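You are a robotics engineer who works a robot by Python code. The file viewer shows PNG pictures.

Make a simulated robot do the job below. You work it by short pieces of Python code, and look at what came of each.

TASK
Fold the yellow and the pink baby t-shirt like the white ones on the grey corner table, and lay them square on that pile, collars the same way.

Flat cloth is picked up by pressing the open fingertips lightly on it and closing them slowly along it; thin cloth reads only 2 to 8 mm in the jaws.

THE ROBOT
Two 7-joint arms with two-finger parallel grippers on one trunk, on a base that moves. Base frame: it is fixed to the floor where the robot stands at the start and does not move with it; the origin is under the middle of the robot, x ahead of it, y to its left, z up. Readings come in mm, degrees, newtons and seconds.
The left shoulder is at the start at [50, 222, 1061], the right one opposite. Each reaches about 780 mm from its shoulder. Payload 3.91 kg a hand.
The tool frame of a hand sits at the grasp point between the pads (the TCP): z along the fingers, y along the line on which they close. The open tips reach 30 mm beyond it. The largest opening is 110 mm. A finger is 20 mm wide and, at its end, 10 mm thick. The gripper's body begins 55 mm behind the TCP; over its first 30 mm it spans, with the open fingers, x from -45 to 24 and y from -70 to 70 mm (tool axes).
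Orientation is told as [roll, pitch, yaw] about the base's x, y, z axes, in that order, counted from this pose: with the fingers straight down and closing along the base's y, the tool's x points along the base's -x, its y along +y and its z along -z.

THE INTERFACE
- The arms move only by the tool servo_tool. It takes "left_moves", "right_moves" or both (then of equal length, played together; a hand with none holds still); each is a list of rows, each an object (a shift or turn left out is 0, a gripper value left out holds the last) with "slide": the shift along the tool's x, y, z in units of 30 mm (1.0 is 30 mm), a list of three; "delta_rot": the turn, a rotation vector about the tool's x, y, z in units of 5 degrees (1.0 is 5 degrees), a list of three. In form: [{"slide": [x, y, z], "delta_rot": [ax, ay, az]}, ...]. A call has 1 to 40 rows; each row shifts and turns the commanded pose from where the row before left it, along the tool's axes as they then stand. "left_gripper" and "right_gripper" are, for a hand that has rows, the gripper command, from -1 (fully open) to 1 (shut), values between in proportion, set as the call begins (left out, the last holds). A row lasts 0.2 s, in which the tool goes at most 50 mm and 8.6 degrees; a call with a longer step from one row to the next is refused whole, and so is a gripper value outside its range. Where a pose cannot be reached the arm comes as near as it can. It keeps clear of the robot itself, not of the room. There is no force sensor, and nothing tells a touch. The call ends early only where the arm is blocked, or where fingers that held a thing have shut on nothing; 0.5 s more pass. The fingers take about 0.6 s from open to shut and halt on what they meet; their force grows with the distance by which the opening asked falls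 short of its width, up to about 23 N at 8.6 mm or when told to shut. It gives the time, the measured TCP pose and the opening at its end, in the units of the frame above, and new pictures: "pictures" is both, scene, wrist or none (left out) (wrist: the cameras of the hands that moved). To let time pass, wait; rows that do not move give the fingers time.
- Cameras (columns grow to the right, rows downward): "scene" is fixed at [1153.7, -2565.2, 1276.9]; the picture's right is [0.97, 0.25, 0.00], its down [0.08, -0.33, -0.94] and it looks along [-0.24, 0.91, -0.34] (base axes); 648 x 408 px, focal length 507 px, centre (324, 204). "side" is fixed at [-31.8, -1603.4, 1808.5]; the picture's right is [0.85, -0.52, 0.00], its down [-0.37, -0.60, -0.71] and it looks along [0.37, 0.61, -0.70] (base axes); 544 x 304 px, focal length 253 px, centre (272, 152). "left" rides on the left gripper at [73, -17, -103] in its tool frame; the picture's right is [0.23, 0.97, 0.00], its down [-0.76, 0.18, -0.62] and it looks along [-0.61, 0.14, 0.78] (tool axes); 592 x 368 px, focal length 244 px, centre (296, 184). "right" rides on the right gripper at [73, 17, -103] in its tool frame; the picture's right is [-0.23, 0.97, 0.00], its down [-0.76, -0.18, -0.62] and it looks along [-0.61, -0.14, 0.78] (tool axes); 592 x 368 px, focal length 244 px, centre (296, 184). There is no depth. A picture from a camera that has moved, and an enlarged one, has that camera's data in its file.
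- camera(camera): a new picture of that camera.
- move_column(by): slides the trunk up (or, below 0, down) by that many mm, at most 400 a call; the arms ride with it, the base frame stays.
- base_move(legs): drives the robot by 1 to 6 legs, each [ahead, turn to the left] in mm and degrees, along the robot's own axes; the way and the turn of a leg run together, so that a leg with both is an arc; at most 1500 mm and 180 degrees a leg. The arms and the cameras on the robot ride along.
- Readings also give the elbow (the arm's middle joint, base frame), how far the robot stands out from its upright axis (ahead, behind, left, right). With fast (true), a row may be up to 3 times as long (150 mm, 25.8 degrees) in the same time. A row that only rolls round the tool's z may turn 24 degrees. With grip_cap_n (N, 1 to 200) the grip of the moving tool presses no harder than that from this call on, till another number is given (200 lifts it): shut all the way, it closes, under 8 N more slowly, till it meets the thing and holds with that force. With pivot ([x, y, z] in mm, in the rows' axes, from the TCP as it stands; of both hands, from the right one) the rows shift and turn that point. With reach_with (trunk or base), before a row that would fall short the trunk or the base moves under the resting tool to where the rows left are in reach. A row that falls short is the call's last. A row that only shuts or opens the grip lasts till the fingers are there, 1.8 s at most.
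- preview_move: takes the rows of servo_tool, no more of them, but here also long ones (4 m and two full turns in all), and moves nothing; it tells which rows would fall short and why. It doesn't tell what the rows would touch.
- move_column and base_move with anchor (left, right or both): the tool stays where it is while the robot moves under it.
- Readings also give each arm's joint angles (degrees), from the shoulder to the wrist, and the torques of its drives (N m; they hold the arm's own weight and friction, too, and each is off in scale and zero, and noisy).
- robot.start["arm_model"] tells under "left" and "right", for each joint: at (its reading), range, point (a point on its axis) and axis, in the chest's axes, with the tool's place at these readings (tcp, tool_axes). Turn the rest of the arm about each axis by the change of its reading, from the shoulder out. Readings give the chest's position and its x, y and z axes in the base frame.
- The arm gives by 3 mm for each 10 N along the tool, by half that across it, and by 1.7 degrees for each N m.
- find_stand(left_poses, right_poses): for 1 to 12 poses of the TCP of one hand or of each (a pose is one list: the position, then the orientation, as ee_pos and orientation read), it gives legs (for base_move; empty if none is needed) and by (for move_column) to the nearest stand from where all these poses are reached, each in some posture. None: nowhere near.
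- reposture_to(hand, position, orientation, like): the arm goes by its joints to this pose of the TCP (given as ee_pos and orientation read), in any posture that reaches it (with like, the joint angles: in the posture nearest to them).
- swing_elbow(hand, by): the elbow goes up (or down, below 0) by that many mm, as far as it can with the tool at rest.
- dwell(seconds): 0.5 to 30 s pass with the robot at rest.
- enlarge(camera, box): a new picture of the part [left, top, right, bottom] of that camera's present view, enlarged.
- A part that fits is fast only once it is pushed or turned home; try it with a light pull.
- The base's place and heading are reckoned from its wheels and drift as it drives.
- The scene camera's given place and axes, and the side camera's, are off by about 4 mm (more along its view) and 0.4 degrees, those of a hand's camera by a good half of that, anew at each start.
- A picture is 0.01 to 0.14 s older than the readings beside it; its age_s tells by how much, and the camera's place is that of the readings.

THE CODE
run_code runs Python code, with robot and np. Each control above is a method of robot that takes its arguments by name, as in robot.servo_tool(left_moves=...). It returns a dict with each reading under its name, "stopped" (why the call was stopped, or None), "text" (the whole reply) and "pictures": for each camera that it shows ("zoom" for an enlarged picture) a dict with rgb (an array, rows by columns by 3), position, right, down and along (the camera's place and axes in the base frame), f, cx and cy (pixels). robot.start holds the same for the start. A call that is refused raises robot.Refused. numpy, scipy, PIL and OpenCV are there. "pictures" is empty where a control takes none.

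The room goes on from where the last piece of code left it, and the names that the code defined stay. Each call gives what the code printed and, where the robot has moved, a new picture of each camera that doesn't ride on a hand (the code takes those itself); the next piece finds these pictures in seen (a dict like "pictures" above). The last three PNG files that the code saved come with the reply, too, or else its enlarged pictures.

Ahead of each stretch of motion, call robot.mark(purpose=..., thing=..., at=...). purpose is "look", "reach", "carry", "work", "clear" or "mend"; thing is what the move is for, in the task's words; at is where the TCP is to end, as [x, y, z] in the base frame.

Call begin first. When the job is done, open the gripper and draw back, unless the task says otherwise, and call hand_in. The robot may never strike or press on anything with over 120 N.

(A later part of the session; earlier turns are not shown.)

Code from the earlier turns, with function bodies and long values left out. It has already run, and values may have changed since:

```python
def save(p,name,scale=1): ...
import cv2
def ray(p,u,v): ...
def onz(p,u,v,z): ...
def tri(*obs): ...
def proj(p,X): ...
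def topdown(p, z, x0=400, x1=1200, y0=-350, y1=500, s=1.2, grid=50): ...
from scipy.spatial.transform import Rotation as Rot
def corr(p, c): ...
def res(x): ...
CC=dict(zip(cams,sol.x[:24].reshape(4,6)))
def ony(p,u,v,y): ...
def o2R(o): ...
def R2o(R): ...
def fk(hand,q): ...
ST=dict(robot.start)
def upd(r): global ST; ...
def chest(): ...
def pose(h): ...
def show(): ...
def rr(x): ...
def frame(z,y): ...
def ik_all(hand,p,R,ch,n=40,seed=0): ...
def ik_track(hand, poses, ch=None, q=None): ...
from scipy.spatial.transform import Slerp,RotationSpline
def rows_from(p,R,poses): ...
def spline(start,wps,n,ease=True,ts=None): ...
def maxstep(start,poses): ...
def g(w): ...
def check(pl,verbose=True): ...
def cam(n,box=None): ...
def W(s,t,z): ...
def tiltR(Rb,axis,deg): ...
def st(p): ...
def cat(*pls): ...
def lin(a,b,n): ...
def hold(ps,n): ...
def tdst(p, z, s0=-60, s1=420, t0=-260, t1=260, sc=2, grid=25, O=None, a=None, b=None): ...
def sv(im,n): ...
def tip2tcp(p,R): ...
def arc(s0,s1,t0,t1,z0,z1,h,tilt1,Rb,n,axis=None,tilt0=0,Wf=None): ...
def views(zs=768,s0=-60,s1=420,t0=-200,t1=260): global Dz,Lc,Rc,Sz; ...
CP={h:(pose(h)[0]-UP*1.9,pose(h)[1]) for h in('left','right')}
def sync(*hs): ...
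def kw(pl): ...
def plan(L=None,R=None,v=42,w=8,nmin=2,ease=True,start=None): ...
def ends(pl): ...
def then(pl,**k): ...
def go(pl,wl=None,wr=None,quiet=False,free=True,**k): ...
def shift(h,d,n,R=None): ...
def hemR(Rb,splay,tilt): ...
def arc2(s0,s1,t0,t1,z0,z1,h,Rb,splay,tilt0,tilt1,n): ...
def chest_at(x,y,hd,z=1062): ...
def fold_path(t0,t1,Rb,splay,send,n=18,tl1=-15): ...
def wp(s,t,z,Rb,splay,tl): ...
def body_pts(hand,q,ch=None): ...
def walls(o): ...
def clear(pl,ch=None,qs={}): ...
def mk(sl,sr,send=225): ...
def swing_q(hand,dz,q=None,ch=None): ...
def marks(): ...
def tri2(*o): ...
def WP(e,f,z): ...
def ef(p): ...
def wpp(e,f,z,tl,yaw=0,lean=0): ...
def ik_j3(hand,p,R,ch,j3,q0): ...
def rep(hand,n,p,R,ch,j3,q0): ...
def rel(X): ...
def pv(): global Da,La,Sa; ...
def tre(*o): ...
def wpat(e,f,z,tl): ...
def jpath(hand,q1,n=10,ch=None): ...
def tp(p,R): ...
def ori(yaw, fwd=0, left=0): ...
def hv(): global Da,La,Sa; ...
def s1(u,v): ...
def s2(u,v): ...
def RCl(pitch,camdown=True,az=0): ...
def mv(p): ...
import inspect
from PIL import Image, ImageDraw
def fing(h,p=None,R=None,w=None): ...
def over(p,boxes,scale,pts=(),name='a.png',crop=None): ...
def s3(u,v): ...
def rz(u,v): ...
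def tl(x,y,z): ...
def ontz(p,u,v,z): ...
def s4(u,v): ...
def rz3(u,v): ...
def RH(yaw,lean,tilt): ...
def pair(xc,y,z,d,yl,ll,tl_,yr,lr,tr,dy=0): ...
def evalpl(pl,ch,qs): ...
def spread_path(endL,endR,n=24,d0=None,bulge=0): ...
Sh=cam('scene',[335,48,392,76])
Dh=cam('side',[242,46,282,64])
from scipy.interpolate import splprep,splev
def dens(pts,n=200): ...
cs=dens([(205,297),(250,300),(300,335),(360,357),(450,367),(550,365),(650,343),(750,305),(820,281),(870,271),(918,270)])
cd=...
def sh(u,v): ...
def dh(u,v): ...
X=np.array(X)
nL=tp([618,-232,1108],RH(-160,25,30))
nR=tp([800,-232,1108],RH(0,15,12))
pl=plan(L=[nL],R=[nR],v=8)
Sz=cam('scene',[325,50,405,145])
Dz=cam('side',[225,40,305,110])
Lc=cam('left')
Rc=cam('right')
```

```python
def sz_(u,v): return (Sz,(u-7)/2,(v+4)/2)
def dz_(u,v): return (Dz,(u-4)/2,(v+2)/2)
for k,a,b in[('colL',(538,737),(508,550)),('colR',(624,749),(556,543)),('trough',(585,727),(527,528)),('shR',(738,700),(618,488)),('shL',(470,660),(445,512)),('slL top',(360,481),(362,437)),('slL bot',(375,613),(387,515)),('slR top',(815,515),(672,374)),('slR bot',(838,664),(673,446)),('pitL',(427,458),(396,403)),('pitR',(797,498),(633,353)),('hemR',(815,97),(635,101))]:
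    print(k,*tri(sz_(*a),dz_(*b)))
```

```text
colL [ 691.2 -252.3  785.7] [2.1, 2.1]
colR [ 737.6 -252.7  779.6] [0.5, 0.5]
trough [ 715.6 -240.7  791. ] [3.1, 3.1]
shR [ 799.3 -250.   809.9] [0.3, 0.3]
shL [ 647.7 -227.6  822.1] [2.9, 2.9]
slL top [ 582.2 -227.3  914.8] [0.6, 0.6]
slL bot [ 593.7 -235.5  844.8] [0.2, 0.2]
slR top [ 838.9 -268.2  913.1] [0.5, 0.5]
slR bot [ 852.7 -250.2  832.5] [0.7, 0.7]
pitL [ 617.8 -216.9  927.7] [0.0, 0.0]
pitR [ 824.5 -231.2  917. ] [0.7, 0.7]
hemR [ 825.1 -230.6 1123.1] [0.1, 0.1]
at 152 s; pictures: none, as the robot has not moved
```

```python
def laypath(ye,ze,oL,oR,n,bul=30,xl=616,xr=802,xle=None,xre=None):
    sL,sR=CP['left'],CP['right'];tL=sL[0]+30*sL[1][:,2];tR=sR[0]+30*sR[1][:,2]
    SL=Slerp([0,1],Rot.from_matrix([sL[1],RH(*oL)]));SR=Slerp([0,1],Rot.from_matrix([sR[1],RH(*oR)]))
    y0,z0=tL[1],tL[2]
    K=np.array([[y0,z0],[y0+12,z0-26],[y0+95,z0-88],[y0+190,z0-178],[ye-48,ze+62],[ye-17,ze+14],[ye,ze]])
    d=np.r_[0,np.cumsum(np.linalg.norm(np.diff(K,axis=0),axis=1))];d/=d[-1]
    from scipy.interpolate import PchipInterpolator as PI
    c=PI(d,K);L=[];R=[]
    for i in range(1,n+1):
        u=i/n;u=.45*u+.55*(3*u*u-2*u**3);y,z=c(u);v=min(1,u*4)
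        L.append(tp([tL[0]+(xl-tL[0])*v,y,z],SL(u).as_matrix()));R.append(tp([tR[0]+(xr-tR[0])*v,y,z],SR(u).as_matrix()))
    return {'left':L,'right':R}
for ye,oL,oR in[(82,(-155,24,14),(0,20,10)),(82,(-155,26,10),(0,24,12)),(70,(-155,24,16),(0,22,14))]:
    pl=laypath(ye,778,oL,oR,22);print(ye,oL,oR);q2=evalpl(pl,chest(),{});print(robot.preview_move(**kw(pl))['text'])
```

```text
82 (-155, 24, 14) (0, 20, 10)
 gaps [62 62 62 62 62 61 61 60 59 59 58 57 56 56 55 54 54 53 53 53 52 52] 
 err {'left': np.float64(0.0), 'right': np.float64(0.0)} walls [ 37. 265.] table 58
 qL [  75.   24. -136.  116.   14.  -54.  -23.] qR [  71.  -19. -126.   39. -105.   60. -104.] 
 Lrange [  75.  -15. -136.  100.   14.  -69.  -34.] [102.  24. -91. 126.  65. -54. -23.] 
 Rrange [  71.  -19. -126.   39. -105.   60. -125.] [ 123.   44. -121.  103.  -88.   80.  -96.]
every row is in reach
82 (-155, 26, 10) (0, 24, 12)
 gaps [62 62 61 61 60 60 59 59 58 57 56 55 55 54 54 53 53 53 53 53 53 53] 
 err {'left': np.float64(0.0), 'right': np.float64(0.0)} walls [ 61. 271.] table 60
 qL [  76.   19. -138.  116.   15.  -60.  -21.] qR [  70.  -20. -128.   41. -110.   61.  -99.] 
 Lrange [  76.  -15. -138.  100.   15.  -69.  -34.] [103.  19. -91. 125.  65. -60. -21.] 
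 Rrange [  70.  -20. -128.   41. -110.   61. -125.] [ 123.   44. -121.  104.  -88.   80.  -92.]
every row is in reach
70 (-155, 24, 16) (0, 22, 14)
 gaps [62 62 61 61 61 60 60 59 58 57 56 55 55 54 53 53 52 52 51 51 51 50] 
 err {'left': np.float64(0.0), 'right': np.float64(0.0)} walls [ 40. 269.] table 55
 qL [  74.   24. -135.  115.   13.  -54.  -22.] qR [  71.  -19. -128.   40. -107.   62. -102.] 
 Lrange [  74.  -15. -135.  100.   13.  -69.  -34.] [102.  24. -91. 126.  65. -54. -22.] 
 Rrange [  71.  -19. -128.   40. -107.   62. -125.] [ 123.   44. -121.  103.  -88.   80.  -95.]
every row is in reach
at 152 s; pictures: scene, side
```

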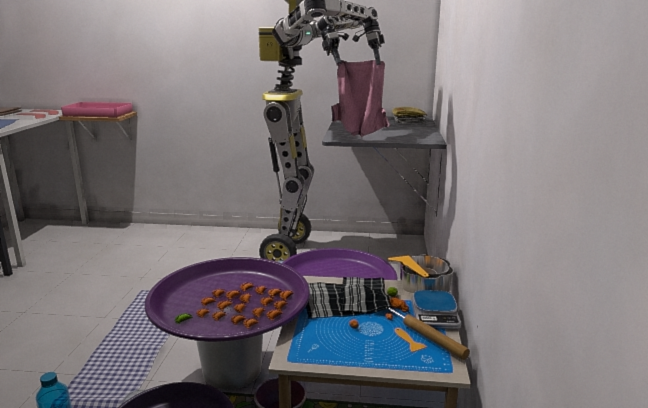

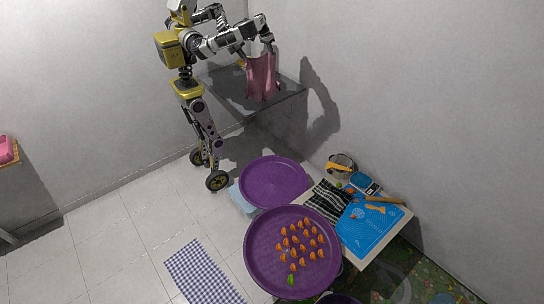

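```python
pl=laypath(82,778,(-155,24,13),(0,20,10),24)
robot.mark(purpose='work',thing='pink t-shirt: lay it flat, front down',at=pl['right'][-1][0].round().tolist())
go(pl)
print(walls(body_pts('left',ST['left_joint angles'])))
```

```text
left [605.1  88.5 804.9] [22.7, 15.2, -149.2] w 3.9 off [1.3 0.3 0.2] [-0.1  0.1 -0.1] elbow [566.0, 368.0, 1129.0] q [69.1, 28.8, -127.5, 115.9, 15.5, -57.2, -33.1]
right [793.   88.1 807. ] [-10.6, -19.8, 3.4] w 3.0 off [1.3 1.2 1.2] [ 0.  -0.1 -0.2] elbow [601.0, -97.0, 1125.0] q [68.4, -17.7, -119.4, 39.0, -111.5, 62.4, -105.0]
t 156.9 chest [289.4, 0.7, 1236.4]
(np.float64(15.494434818428573), np.float64(412.4955915858232))
at 157 s; pictures: scene, side
```

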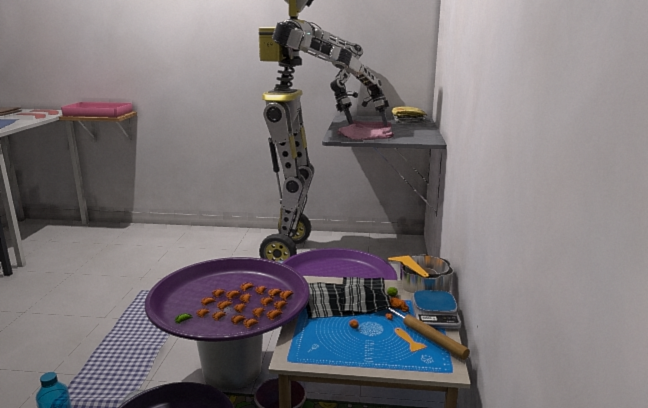

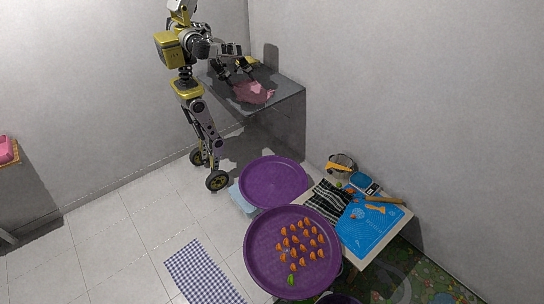

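```python
Sz=cam('scene',[325,100,410,150]); save(Sz,'a.png',2)
Dz=cam('side',[215,60,305,115]); save(Dz,'b.png',2)
Lc=cam('left');Rc=cam('right'); sv(np.vstack([Lc['rgb'],Rc['rgb']]),'c.png')
Image.open('c.png').resize((888,1104),Image.BICUBIC).save('c.png')
```

```text
at 157 s; pictures: a.png, b.png, c.png
```

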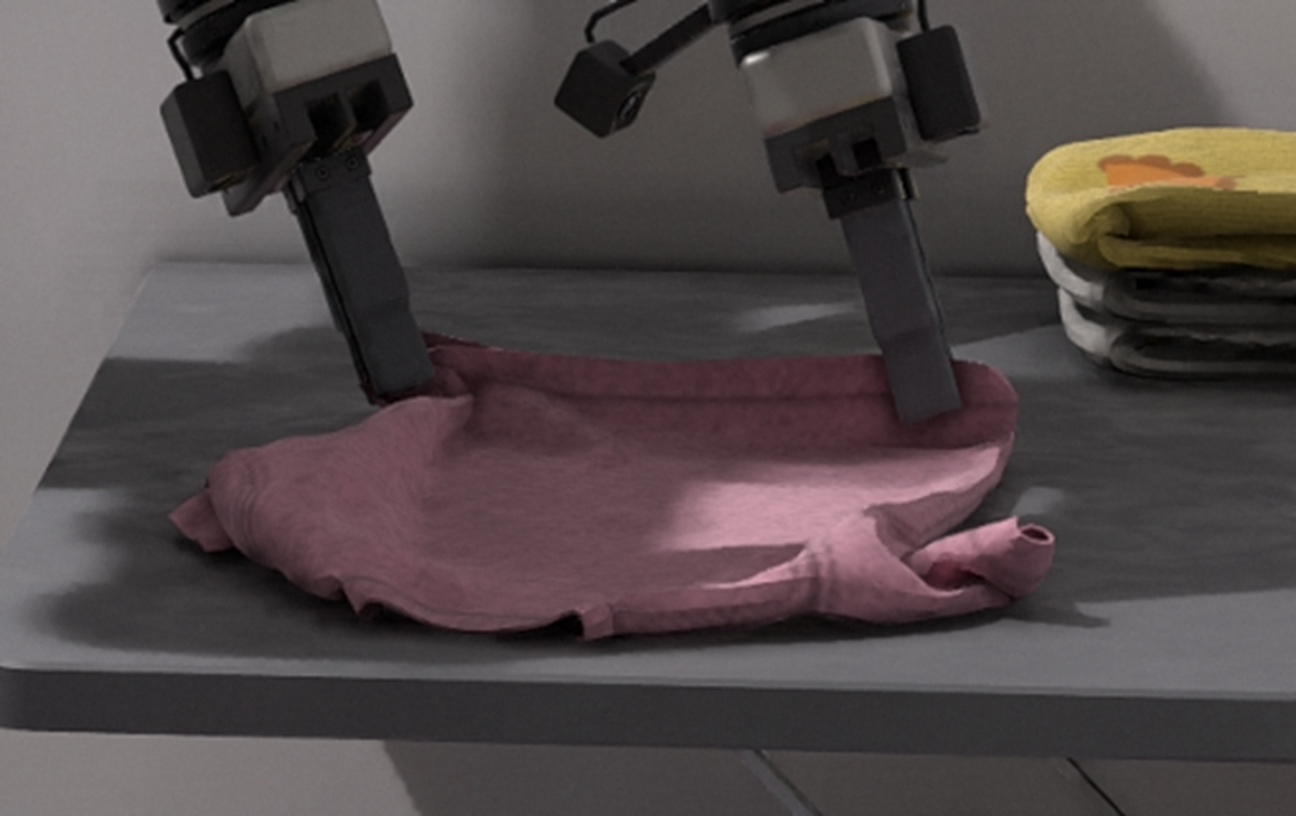

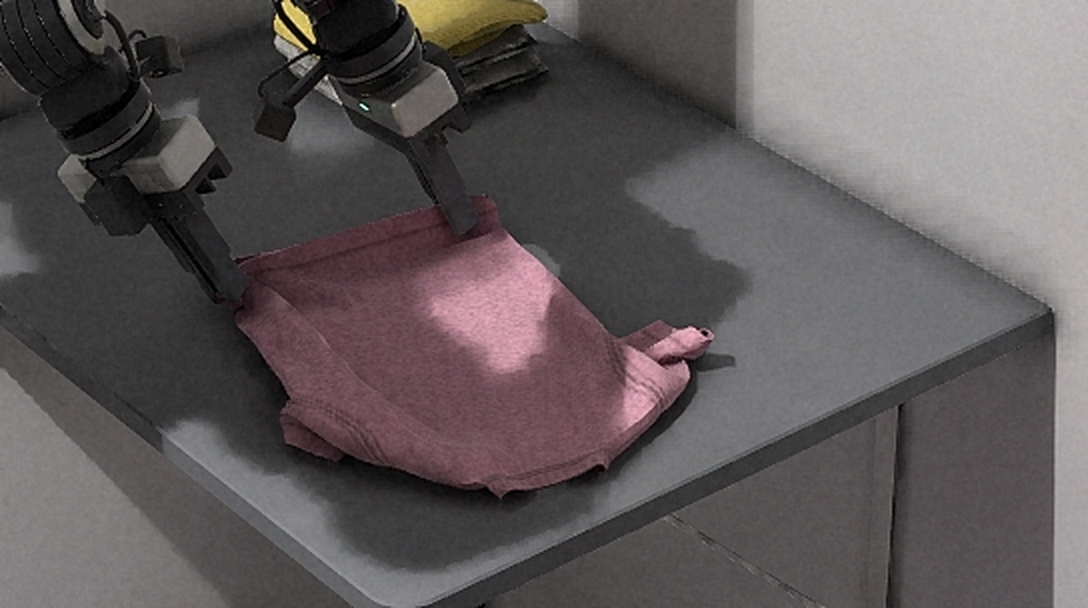

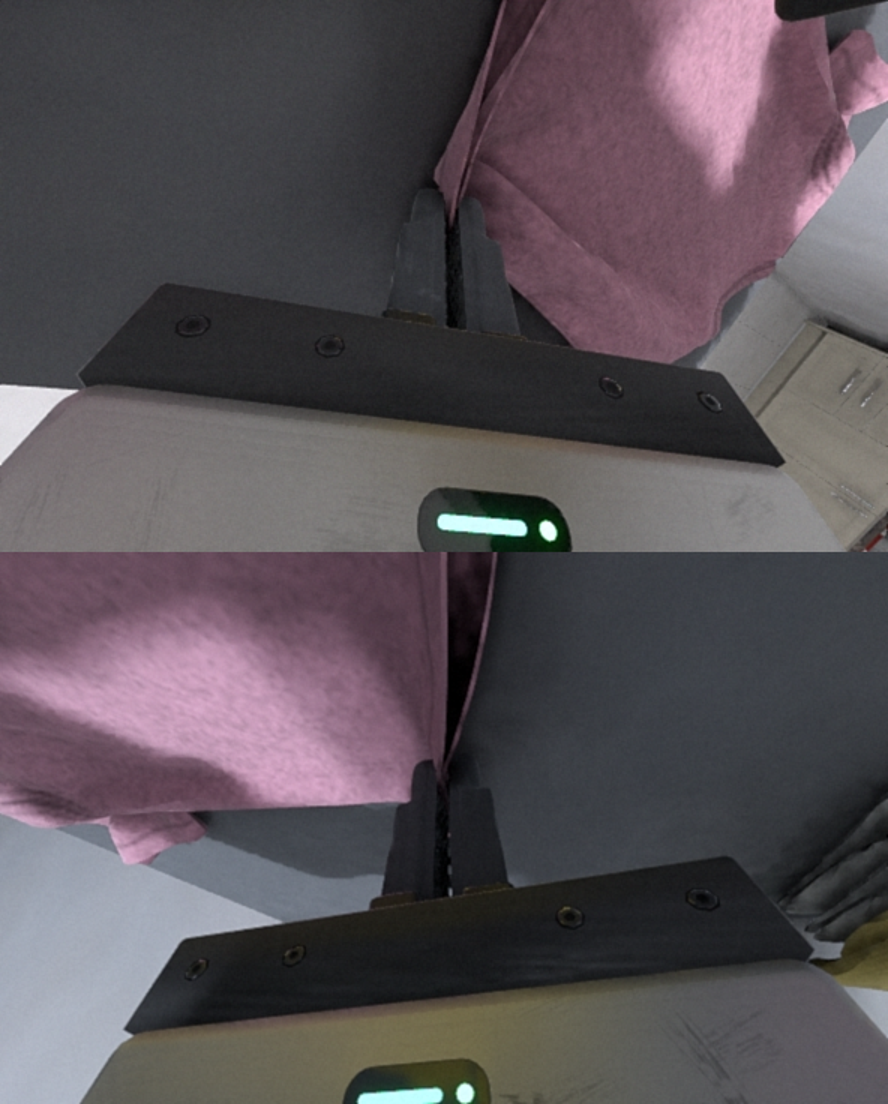

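```python
Sn=cam('scene',[334,120,362,140]);Sf=cam('scene',[372,122,400,142])
Dn=cam('side',[232,86,256,104]);Df=cam('side',[258,80,282,98])
sv(np.hstack([Sn['rgb'],Sf['rgb']]),'a.png');sv(np.hstack([Dn['rgb'],Df['rgb']]),'b.png')
Rf=cam('right',[20,130,190,240]);Lf=cam('left',[490,0,592,110]);sv(np.hstack([Rf['rgb'],Lf['rgb']]),'c.png')
```

```text
at 157 s; pictures: a.png, b.png, c.png
```

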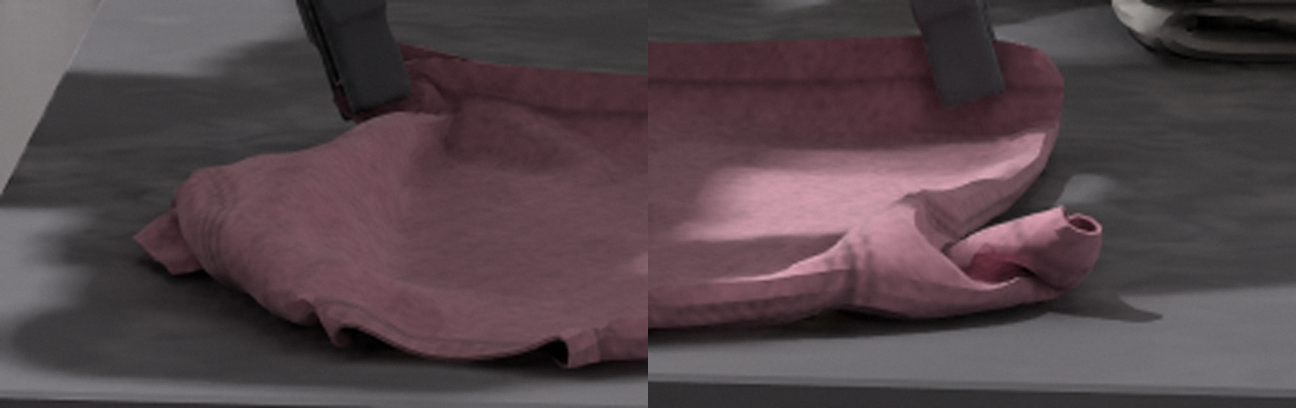

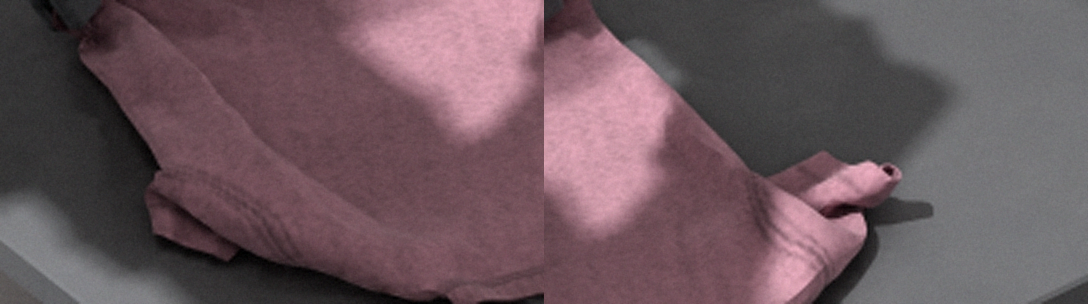

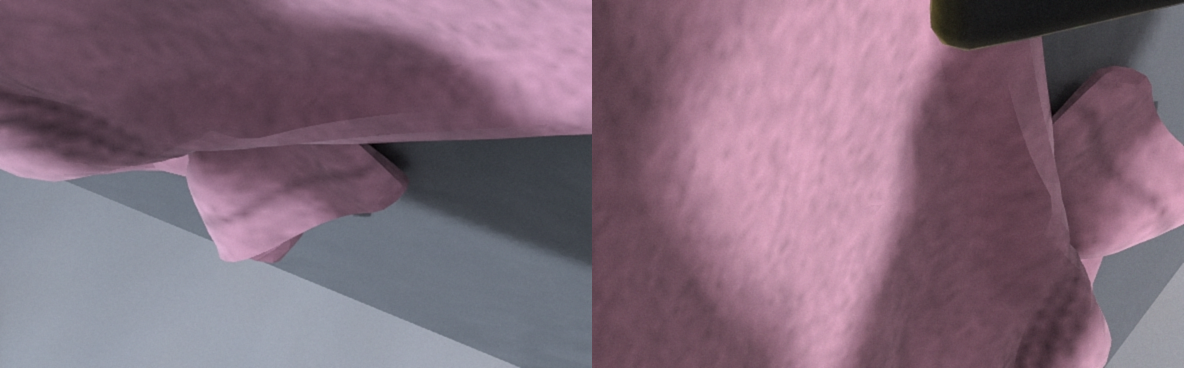

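```python
# re-fit the offsets of the fixed cameras on the fingertips as they stand now
Sh=cam('scene',[340,108,400,132]); Dh=cam('side',[226,68,266,90])
bx=[(b,'lime') for b in fing('right')]+[(b,'cyan') for b in fing('left')]
over(Sh,bx,2,name='a.png');over(Dh,bx,2.4,name='b.png');print(Sh['f'],Dh['f'])
for k,o in[('n1',((Sn,134,238),(Dn,153,232))),('n2',((Sn,172,275),(Dn,226,262))),('n top',((Sn,195,170),(Dn,165,170))),('f roll',((Sf,1082-648,224),(Df,890-544,172),(Rf,275,262))),('f fold',((Sf,1062-648,207),(Df,868-544,162),(Rf,225,260))),('f flat',((Df,826-544,152),(Rf,405,185),(Lf,1135-592,70))),('f pit',((Sf,915-648,195),(Df,752-544,172),(Rf,205,140))),('colN',((Sn,335,347),(Dn,478,302))),('colF',((Sn,570,366),(Dz,604/2,470/2)))]:
    print(k,*tri(*o))
print(CC)
```

```text
5479.4 3442.0
n1 [578.9 -92.4 766.8] [0.1, 0.1]
n2 [ 599.2 -126.7  762.9] [0.1, 0.1]
n top [594.8 -76.5 786.3] [0.0, 0.0]
f roll [ 873.4 -150.8  787.5] [1.4, 0.8, 1.0]
f fold [ 863.3 -150.   793.3] [2.5, 1.8, 2.6]
f flat [ 865.7 -101.6  770.5] [4.7, 4.4, 2.1]
f pit [ 817.5 -111.8  783.6] [3.0, 2.9, 3.5]
colN [ 674.6 -227.7  768.4] [3.9, 3.9]
colF [ 744.7 -231.8  765.3] [1.3, 1.3]
{'S': array([ 0.48422741,  0.35208704, -0.95229144,  0.29187273,  0.016013  ,
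       -0.10847779]), 'D': array([-1.29409511, -0.56730062,  1.70553581, -0.0782525 , -0.05813812,
       -0.06036091]), 'L': array([-0.33987712,  1.0197005 ,  0.18920346, -0.06907306, -0.04272608,
       -0.05222247]), 'R': array([-0.4708857 , -0.95522622, -0.45721736,  0.06506185, -0.03039027,
       -0.03827672])}
at 157 s; pictures: a.png, b.png
```

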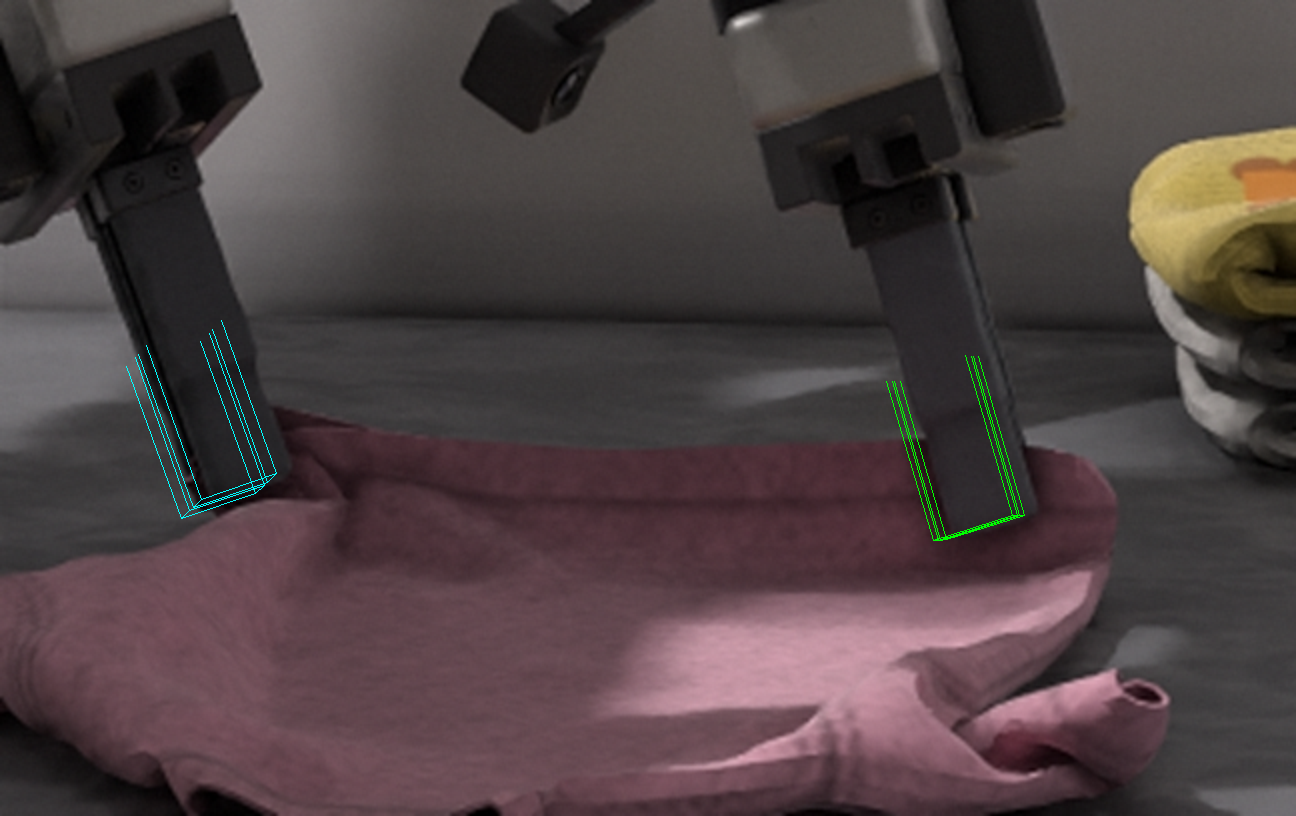

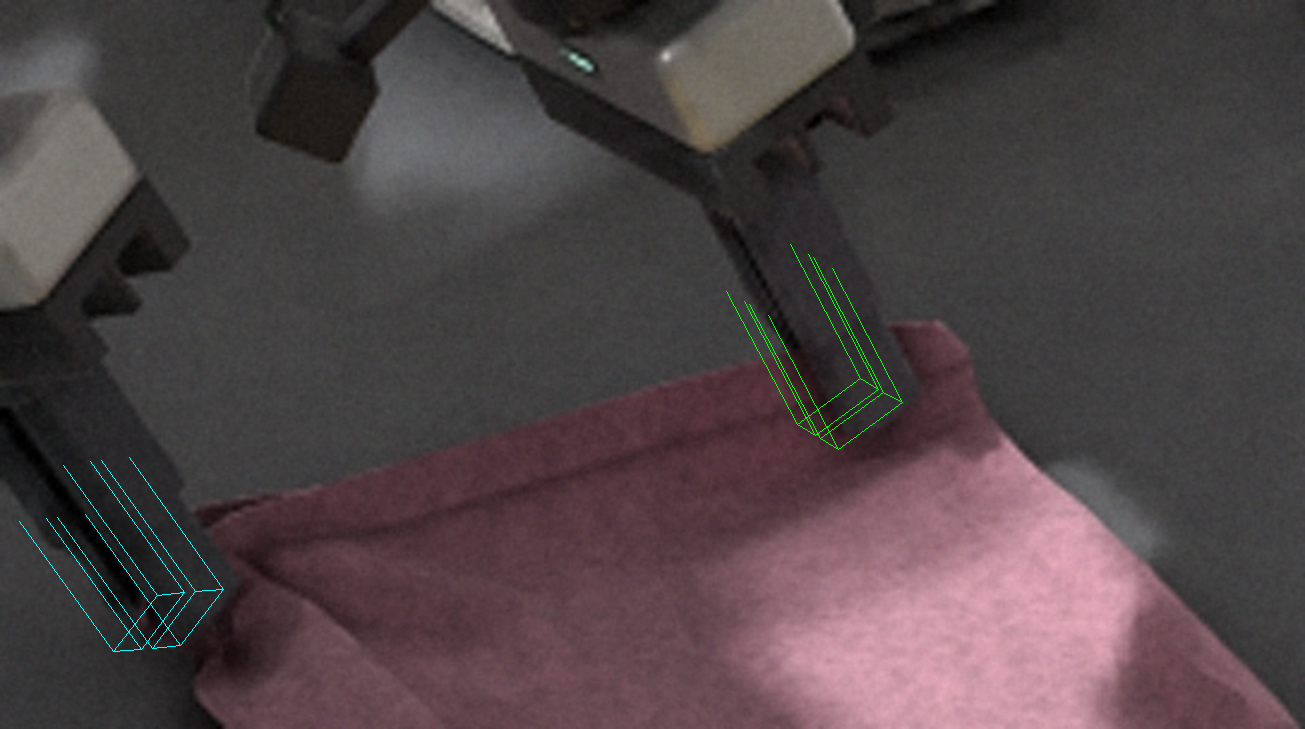

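```python
CC0={k:v.copy() for k,v in CC.items()}
for key,n in(('S','scene'),('D','side')):
    p=robot.camera(camera=n)['pictures'][n];Am=np.stack([p['right'],p['down'],p['along']],1)
    CC[key]=CC0[key].copy();CC[key][:3]-=Am.T@np.array([3.9,0,1.0])
for n in['RA','RLn','RRf']: print(n,np.round(R2o(globals()[n]),1))
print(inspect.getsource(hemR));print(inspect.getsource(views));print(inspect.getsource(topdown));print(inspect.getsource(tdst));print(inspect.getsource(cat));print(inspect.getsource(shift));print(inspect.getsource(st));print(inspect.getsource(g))
Dz=cam('side',[215,60,305,115])
t=topdown(Dz,766,520,940,-290,150,2,50); print(type(t)); sv(t,'a.png')
```

```text
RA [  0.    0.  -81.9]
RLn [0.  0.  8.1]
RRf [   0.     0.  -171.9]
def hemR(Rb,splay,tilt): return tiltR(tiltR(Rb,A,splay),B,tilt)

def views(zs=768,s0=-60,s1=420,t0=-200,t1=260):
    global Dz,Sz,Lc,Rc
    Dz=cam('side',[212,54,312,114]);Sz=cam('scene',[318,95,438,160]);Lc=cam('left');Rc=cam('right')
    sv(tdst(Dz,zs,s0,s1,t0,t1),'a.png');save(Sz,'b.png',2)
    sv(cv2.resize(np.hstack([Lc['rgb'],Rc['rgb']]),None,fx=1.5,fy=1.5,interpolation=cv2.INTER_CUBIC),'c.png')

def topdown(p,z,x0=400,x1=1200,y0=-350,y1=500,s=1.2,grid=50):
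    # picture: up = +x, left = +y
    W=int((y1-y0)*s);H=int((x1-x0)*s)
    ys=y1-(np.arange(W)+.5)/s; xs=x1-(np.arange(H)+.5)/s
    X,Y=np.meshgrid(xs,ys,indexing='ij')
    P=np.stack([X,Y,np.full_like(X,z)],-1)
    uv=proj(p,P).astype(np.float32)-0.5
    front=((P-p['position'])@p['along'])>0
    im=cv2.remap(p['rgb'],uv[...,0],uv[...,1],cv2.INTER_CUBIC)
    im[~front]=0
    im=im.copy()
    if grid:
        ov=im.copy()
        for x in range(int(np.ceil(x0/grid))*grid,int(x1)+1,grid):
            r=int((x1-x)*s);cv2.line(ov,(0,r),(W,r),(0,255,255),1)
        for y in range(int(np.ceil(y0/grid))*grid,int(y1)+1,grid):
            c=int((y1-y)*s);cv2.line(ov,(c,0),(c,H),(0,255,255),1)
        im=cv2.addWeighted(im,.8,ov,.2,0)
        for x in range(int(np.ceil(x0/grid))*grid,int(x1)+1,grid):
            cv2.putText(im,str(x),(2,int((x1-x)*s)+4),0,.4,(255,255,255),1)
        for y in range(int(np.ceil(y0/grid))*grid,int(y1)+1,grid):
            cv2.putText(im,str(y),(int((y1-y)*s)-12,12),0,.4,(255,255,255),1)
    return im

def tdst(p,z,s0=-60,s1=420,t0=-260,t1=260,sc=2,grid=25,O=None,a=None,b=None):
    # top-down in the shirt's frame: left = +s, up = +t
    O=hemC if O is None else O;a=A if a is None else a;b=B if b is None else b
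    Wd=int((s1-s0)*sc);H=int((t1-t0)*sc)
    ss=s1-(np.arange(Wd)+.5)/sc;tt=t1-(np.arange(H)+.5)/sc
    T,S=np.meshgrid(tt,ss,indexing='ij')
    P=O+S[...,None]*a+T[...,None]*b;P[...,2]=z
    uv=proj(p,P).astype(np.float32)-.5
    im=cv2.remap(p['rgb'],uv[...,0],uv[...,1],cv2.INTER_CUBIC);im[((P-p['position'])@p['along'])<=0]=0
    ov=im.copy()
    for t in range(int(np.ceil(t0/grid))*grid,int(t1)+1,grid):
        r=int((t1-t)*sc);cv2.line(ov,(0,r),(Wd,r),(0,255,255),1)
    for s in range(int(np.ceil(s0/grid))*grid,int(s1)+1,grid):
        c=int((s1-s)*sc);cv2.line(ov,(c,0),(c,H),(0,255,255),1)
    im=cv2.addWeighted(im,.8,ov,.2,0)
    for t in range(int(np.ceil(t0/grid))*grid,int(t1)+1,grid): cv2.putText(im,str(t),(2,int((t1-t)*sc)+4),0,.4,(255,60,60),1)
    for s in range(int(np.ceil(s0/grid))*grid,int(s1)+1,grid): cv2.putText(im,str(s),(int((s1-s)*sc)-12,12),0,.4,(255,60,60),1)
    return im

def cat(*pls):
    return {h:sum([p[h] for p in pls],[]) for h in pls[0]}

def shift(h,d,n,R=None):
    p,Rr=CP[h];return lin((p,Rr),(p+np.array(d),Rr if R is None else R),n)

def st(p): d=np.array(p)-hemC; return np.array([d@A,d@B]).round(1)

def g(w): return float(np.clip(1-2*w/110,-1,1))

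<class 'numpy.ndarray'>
at 157 s; pictures: a.png
```

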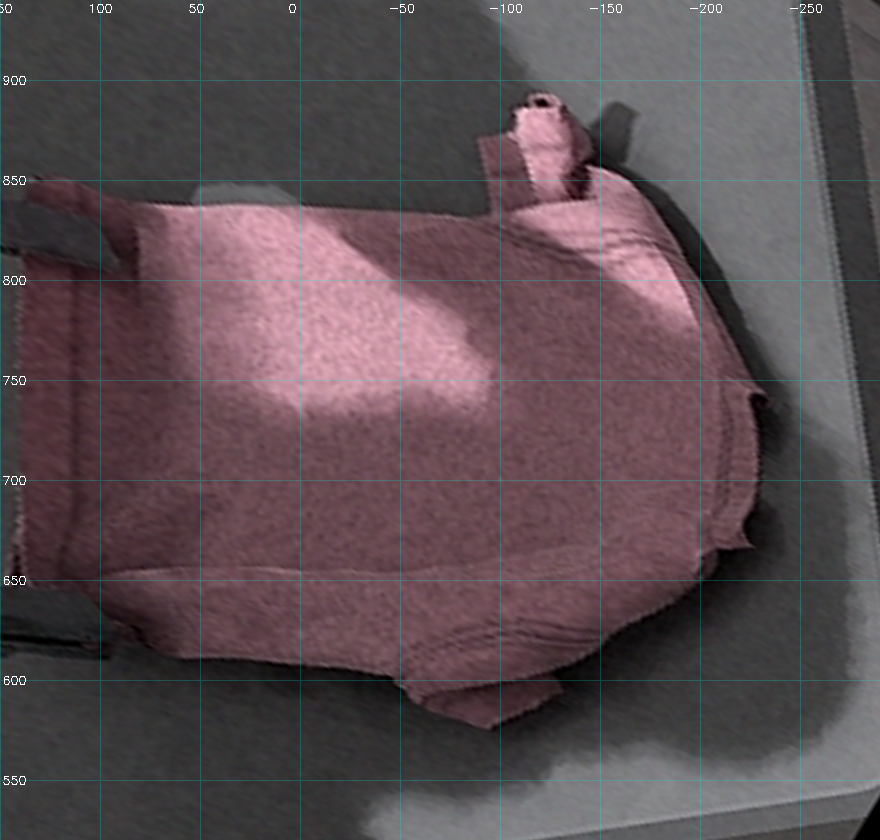

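```python
def tips(h): return CP[h][0]+30*CP[h][1][:,2]
tL,tR=tips('left'),tips('right')
a={'left':lin(CP['left'],tp(tL+[0,1,6],RH(-155,24,12)),3),'right':lin(CP['right'],tp(tR+[0,1,6],RH(0,20,10)),3)}
pl=then(a,L=[tp(tL+[0,4,48],RH(-150,20,2))],R=[tp(tR+[0,3,48],RH(-8,20,4))],v=20,ease=False)
check(pl);clear(pl)
s=ends(pl)
pl2=plan(L=[tp([588,-60,850],RH(-90,0,0))],R=[tp([858,-100,860],RH(-90,16,0))],start=s)
p12=cat(pl,pl2);check(p12);clear(p12)
```

```text
rows 6 every row is in reach
left end q [  77.   24. -124.  121.   36.  -70.  -37.] elbow [ 590.  346. 1165.] max elbow y 368.0 min elbow z 1130.0 err 0.0
right end q [  77.   -9. -115.   57. -112.   63.  -90.] elbow [ 629. -139. 1161.] max elbow y -98.0 min elbow z 1126.0 err 0.0
arm gap 44.0 at 5 left/far wall [ 16. 263.] table 61.0
rows 20 every row is in reach
left end q [ 65.   1. -98.  96.  64. -85.   5.] elbow [ 595.  226. 1106.] max elbow y 368.0 min elbow z 1106.0 err 0.0
right end q [  78.   25. -103.   75. -111.   61.  -28.] elbow [ 628. -311. 1174.] max elbow y -98.0 min elbow z 1126.0 err 0.0
arm gap 44.0 at 5 left/far wall [ 16. 201.] table 61.0
at 157 s; pictures: scene, side
```

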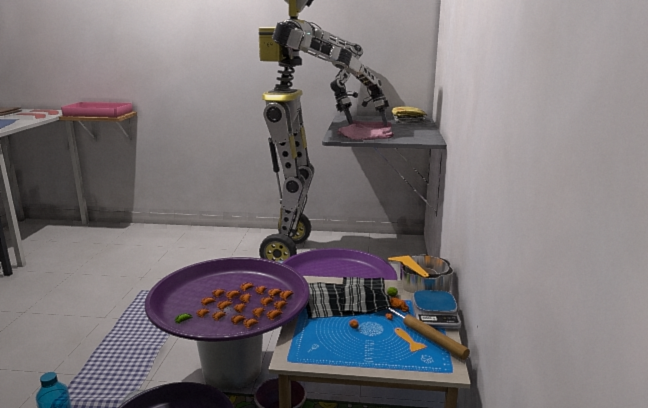

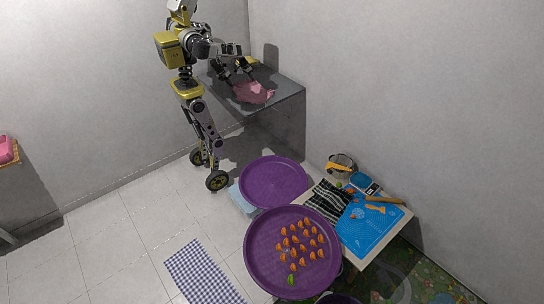

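```python
robot.mark(purpose='clear',thing='pink t-shirt hem',at=pl['right'][-1][0].round().tolist())
go(pl,wl=58,wr=58,grip_cap_n=200)
Dz=cam('side',[215,60,305,115]);save(Dz,'a.png',2)
Sz=cam('scene',[325,100,410,150]); save(Sz,'b.png',2)
```

```text
left [605.6  86.9 854.8] [11.8, 16.4, -147.9] w 57.5 off [-1.4 -0.4  0.4] [ 0.4 -0.   0.1] elbow [590.0, 345.0, 1163.0] q [77.1, 23.8, -123.3, 120.9, 36.4, -70.4, -36.7]
right [793.5  88.  855.9] [-1.2, -20.2, -6.9] w 57.7 off [ 0.5 -0.2  0.5] [0.1 0.1 0.2] elbow [630.0, -139.0, 1162.0] q [76.8, -8.8, -115.2, 57.2, -111.6, 62.8, -90.6]
t 158.6 chest [289.5, 0.7, 1236.4]
at 159 s; pictures: scene, side, a.png, b.png
```

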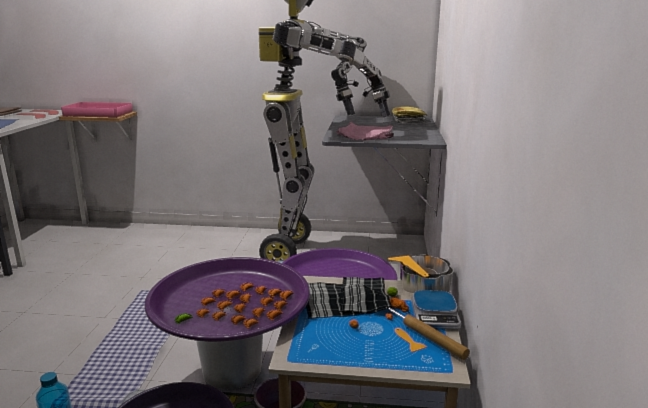

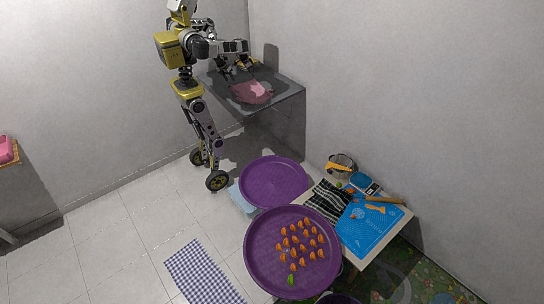

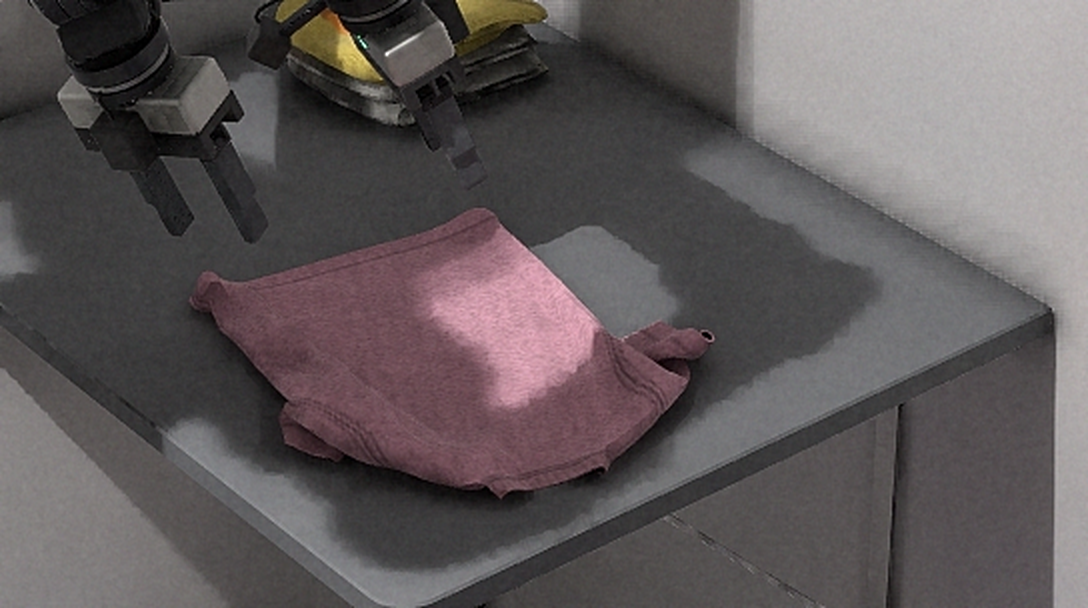

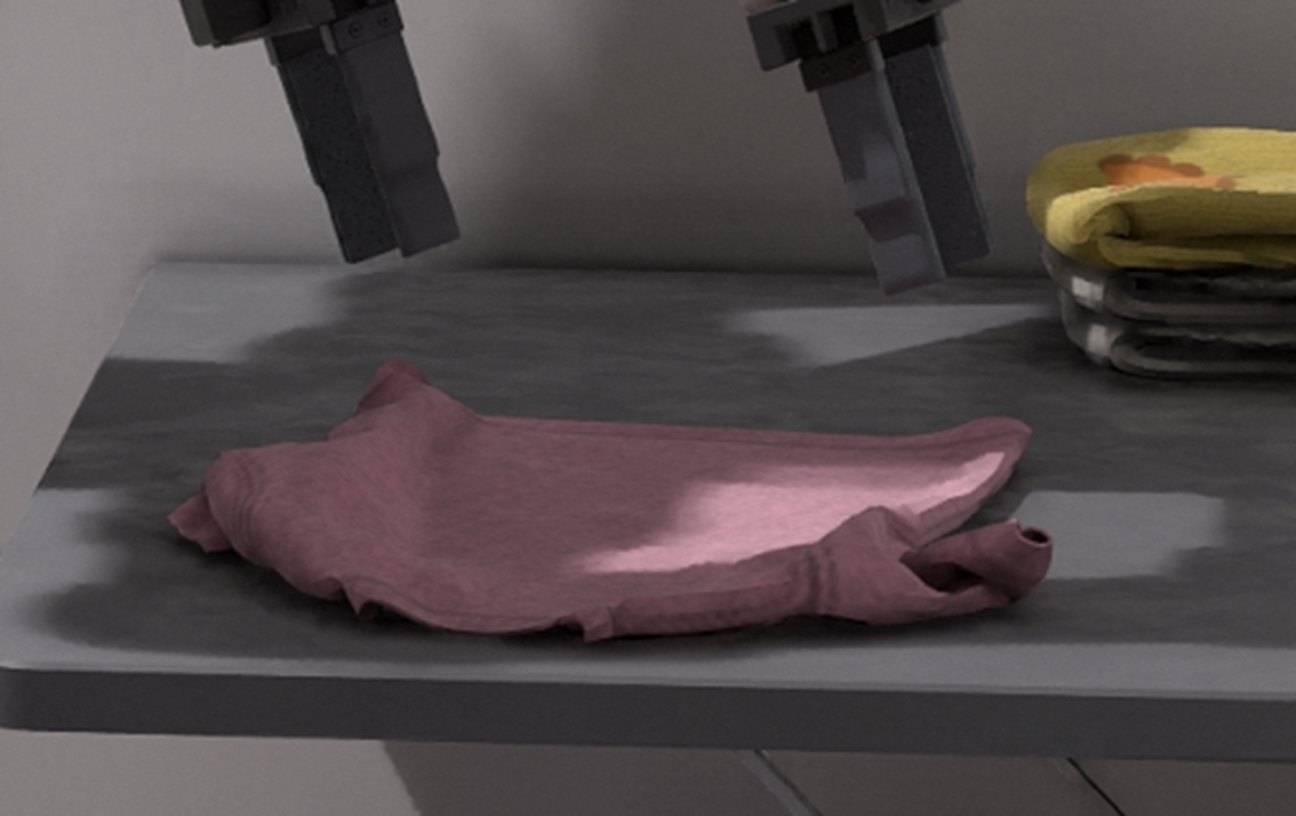

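```python
L1=cam('left');R1=cam('right')
pl2=plan(L=[tp([585,-55,850],RH(-90,0,0))],R=[tp([858,-95,860],RH(-90,14,0))])
clear(pl2)
robot.mark(purpose='reach',thing='sleeves of the pink t-shirt',at=pl2['right'][-1][0].round().tolist())
go(pl2,wl=42,wr=44)
L2=cam('left');R2=cam('right')
def two(a,b,name,sc=1.5): sv(cv2.resize(np.vstack([a['rgb'],b['rgb']]),None,fx=sc,fy=sc,interpolation=cv2.INTER_CUBIC),name)
two(L1,R1,'a.png');save(L2,'b.png',2);save(R2,'c.png',2)
```

```text
arm gap 49.0 at 0 left/far wall [ 48. 197.] table 123.0
left [586.  -54.7 880.2] [0.1, 0.0, -90.0] w 41.6 off [1.  0.3 0.2] [ 0.  -0.1 -0. ] elbow [594.0, 232.0, 1103.9] q [64.0, 2.2, -98.1, 97.5, 62.9, -85.2, 5.2]
right [849.9 -95.7 888.4] [14.2, 0.1, -90.1] w 43.7 off [-0.8 -0.7 -0.7] [ 0.1 -0.2 -0.1] elbow [630.0, -304.0, 1174.0] q [77.9, 23.6, -102.9, 72.6, -108.7, 62.0, -30.1]
t 161.8 chest [289.5, 0.9, 1236.9]
at 162 s; pictures: scene, side, a.png, b.png, c.png
```

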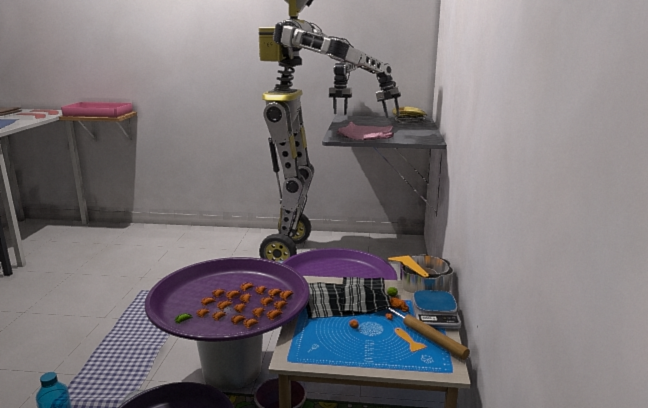

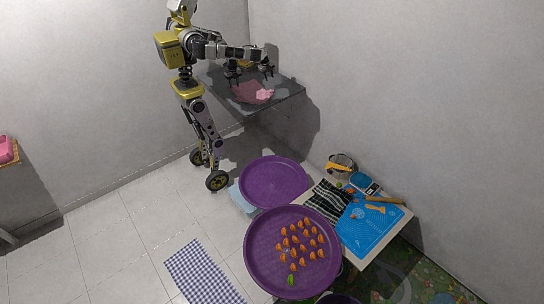

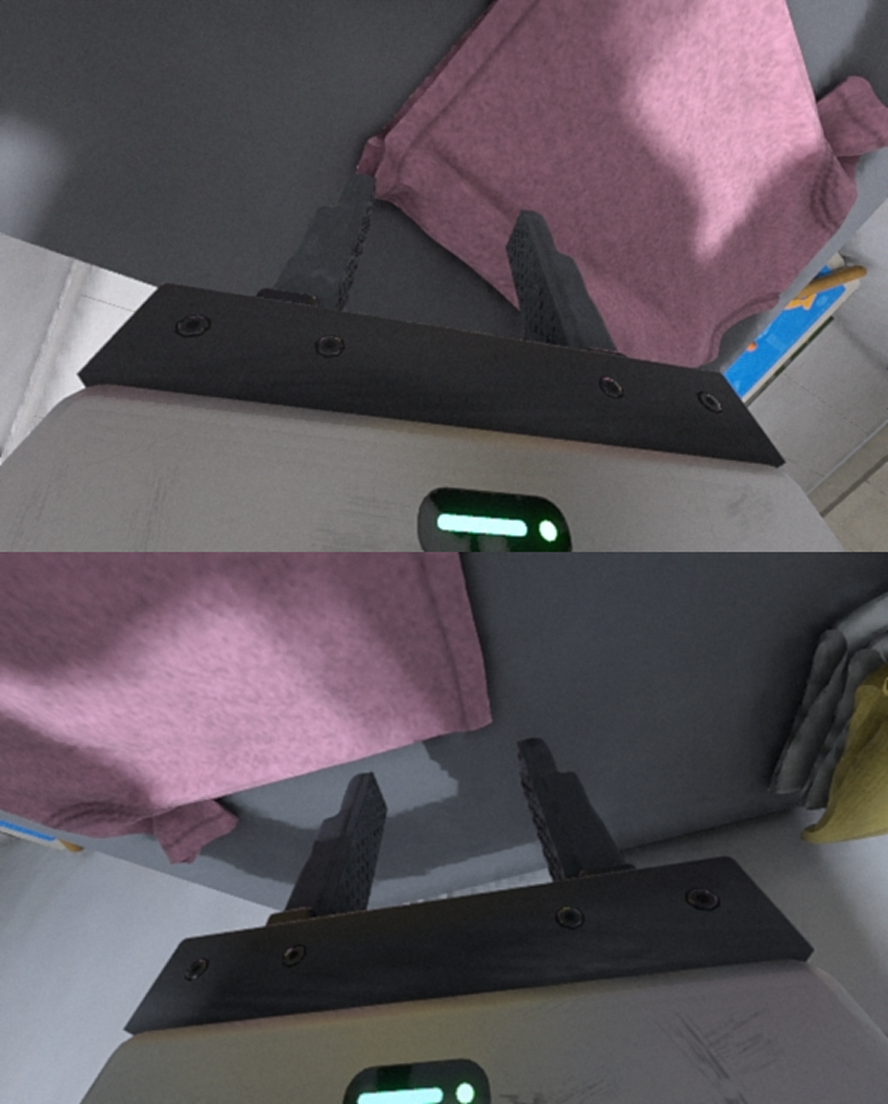

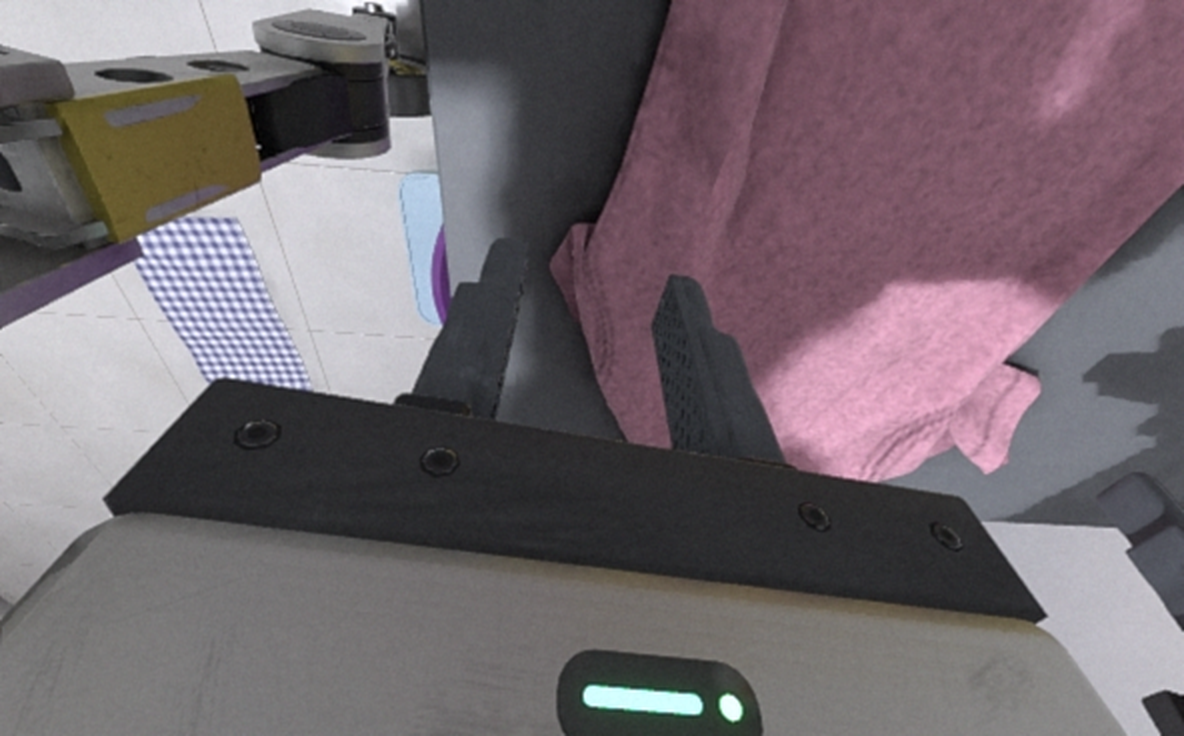

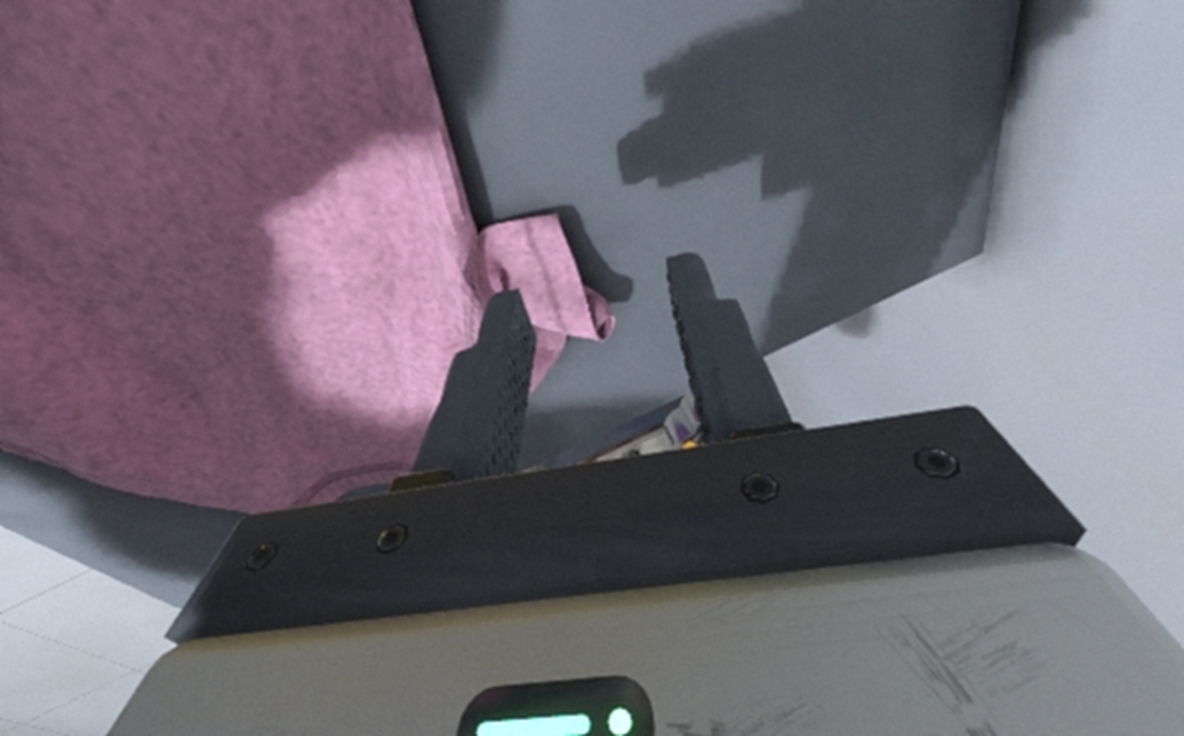

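```python
Ln=cam('left',[250,90,350,190]);Rf=cam('right',[220,90,330,200])
Dn=cam('side',[234,88,254,104]);Df=cam('side',[260,82,280,98])
Sn=cam('scene',[335,122,357,138]);Sf=cam('scene',[376,124,398,140])
def up2(p,s): return cv2.resize(p['rgb'],None,fx=s,fy=s,interpolation=cv2.INTER_CUBIC)
def gam(im,g_=0.7): return (255*(im/255.)**g_).astype(np.uint8)
sv(gam(np.hstack([up2(Ln,1.5),up2(Rf,1.5)])),'a.png');sv(gam(np.hstack([up2(Dn,1.5),up2(Df,1.5)])),'b.png');sv(gam(np.hstack([up2(Sn,1.25),up2(Sf,1.25)])),'c.png')
```

```text
at 162 s; pictures: a.png, b.png, c.png
```

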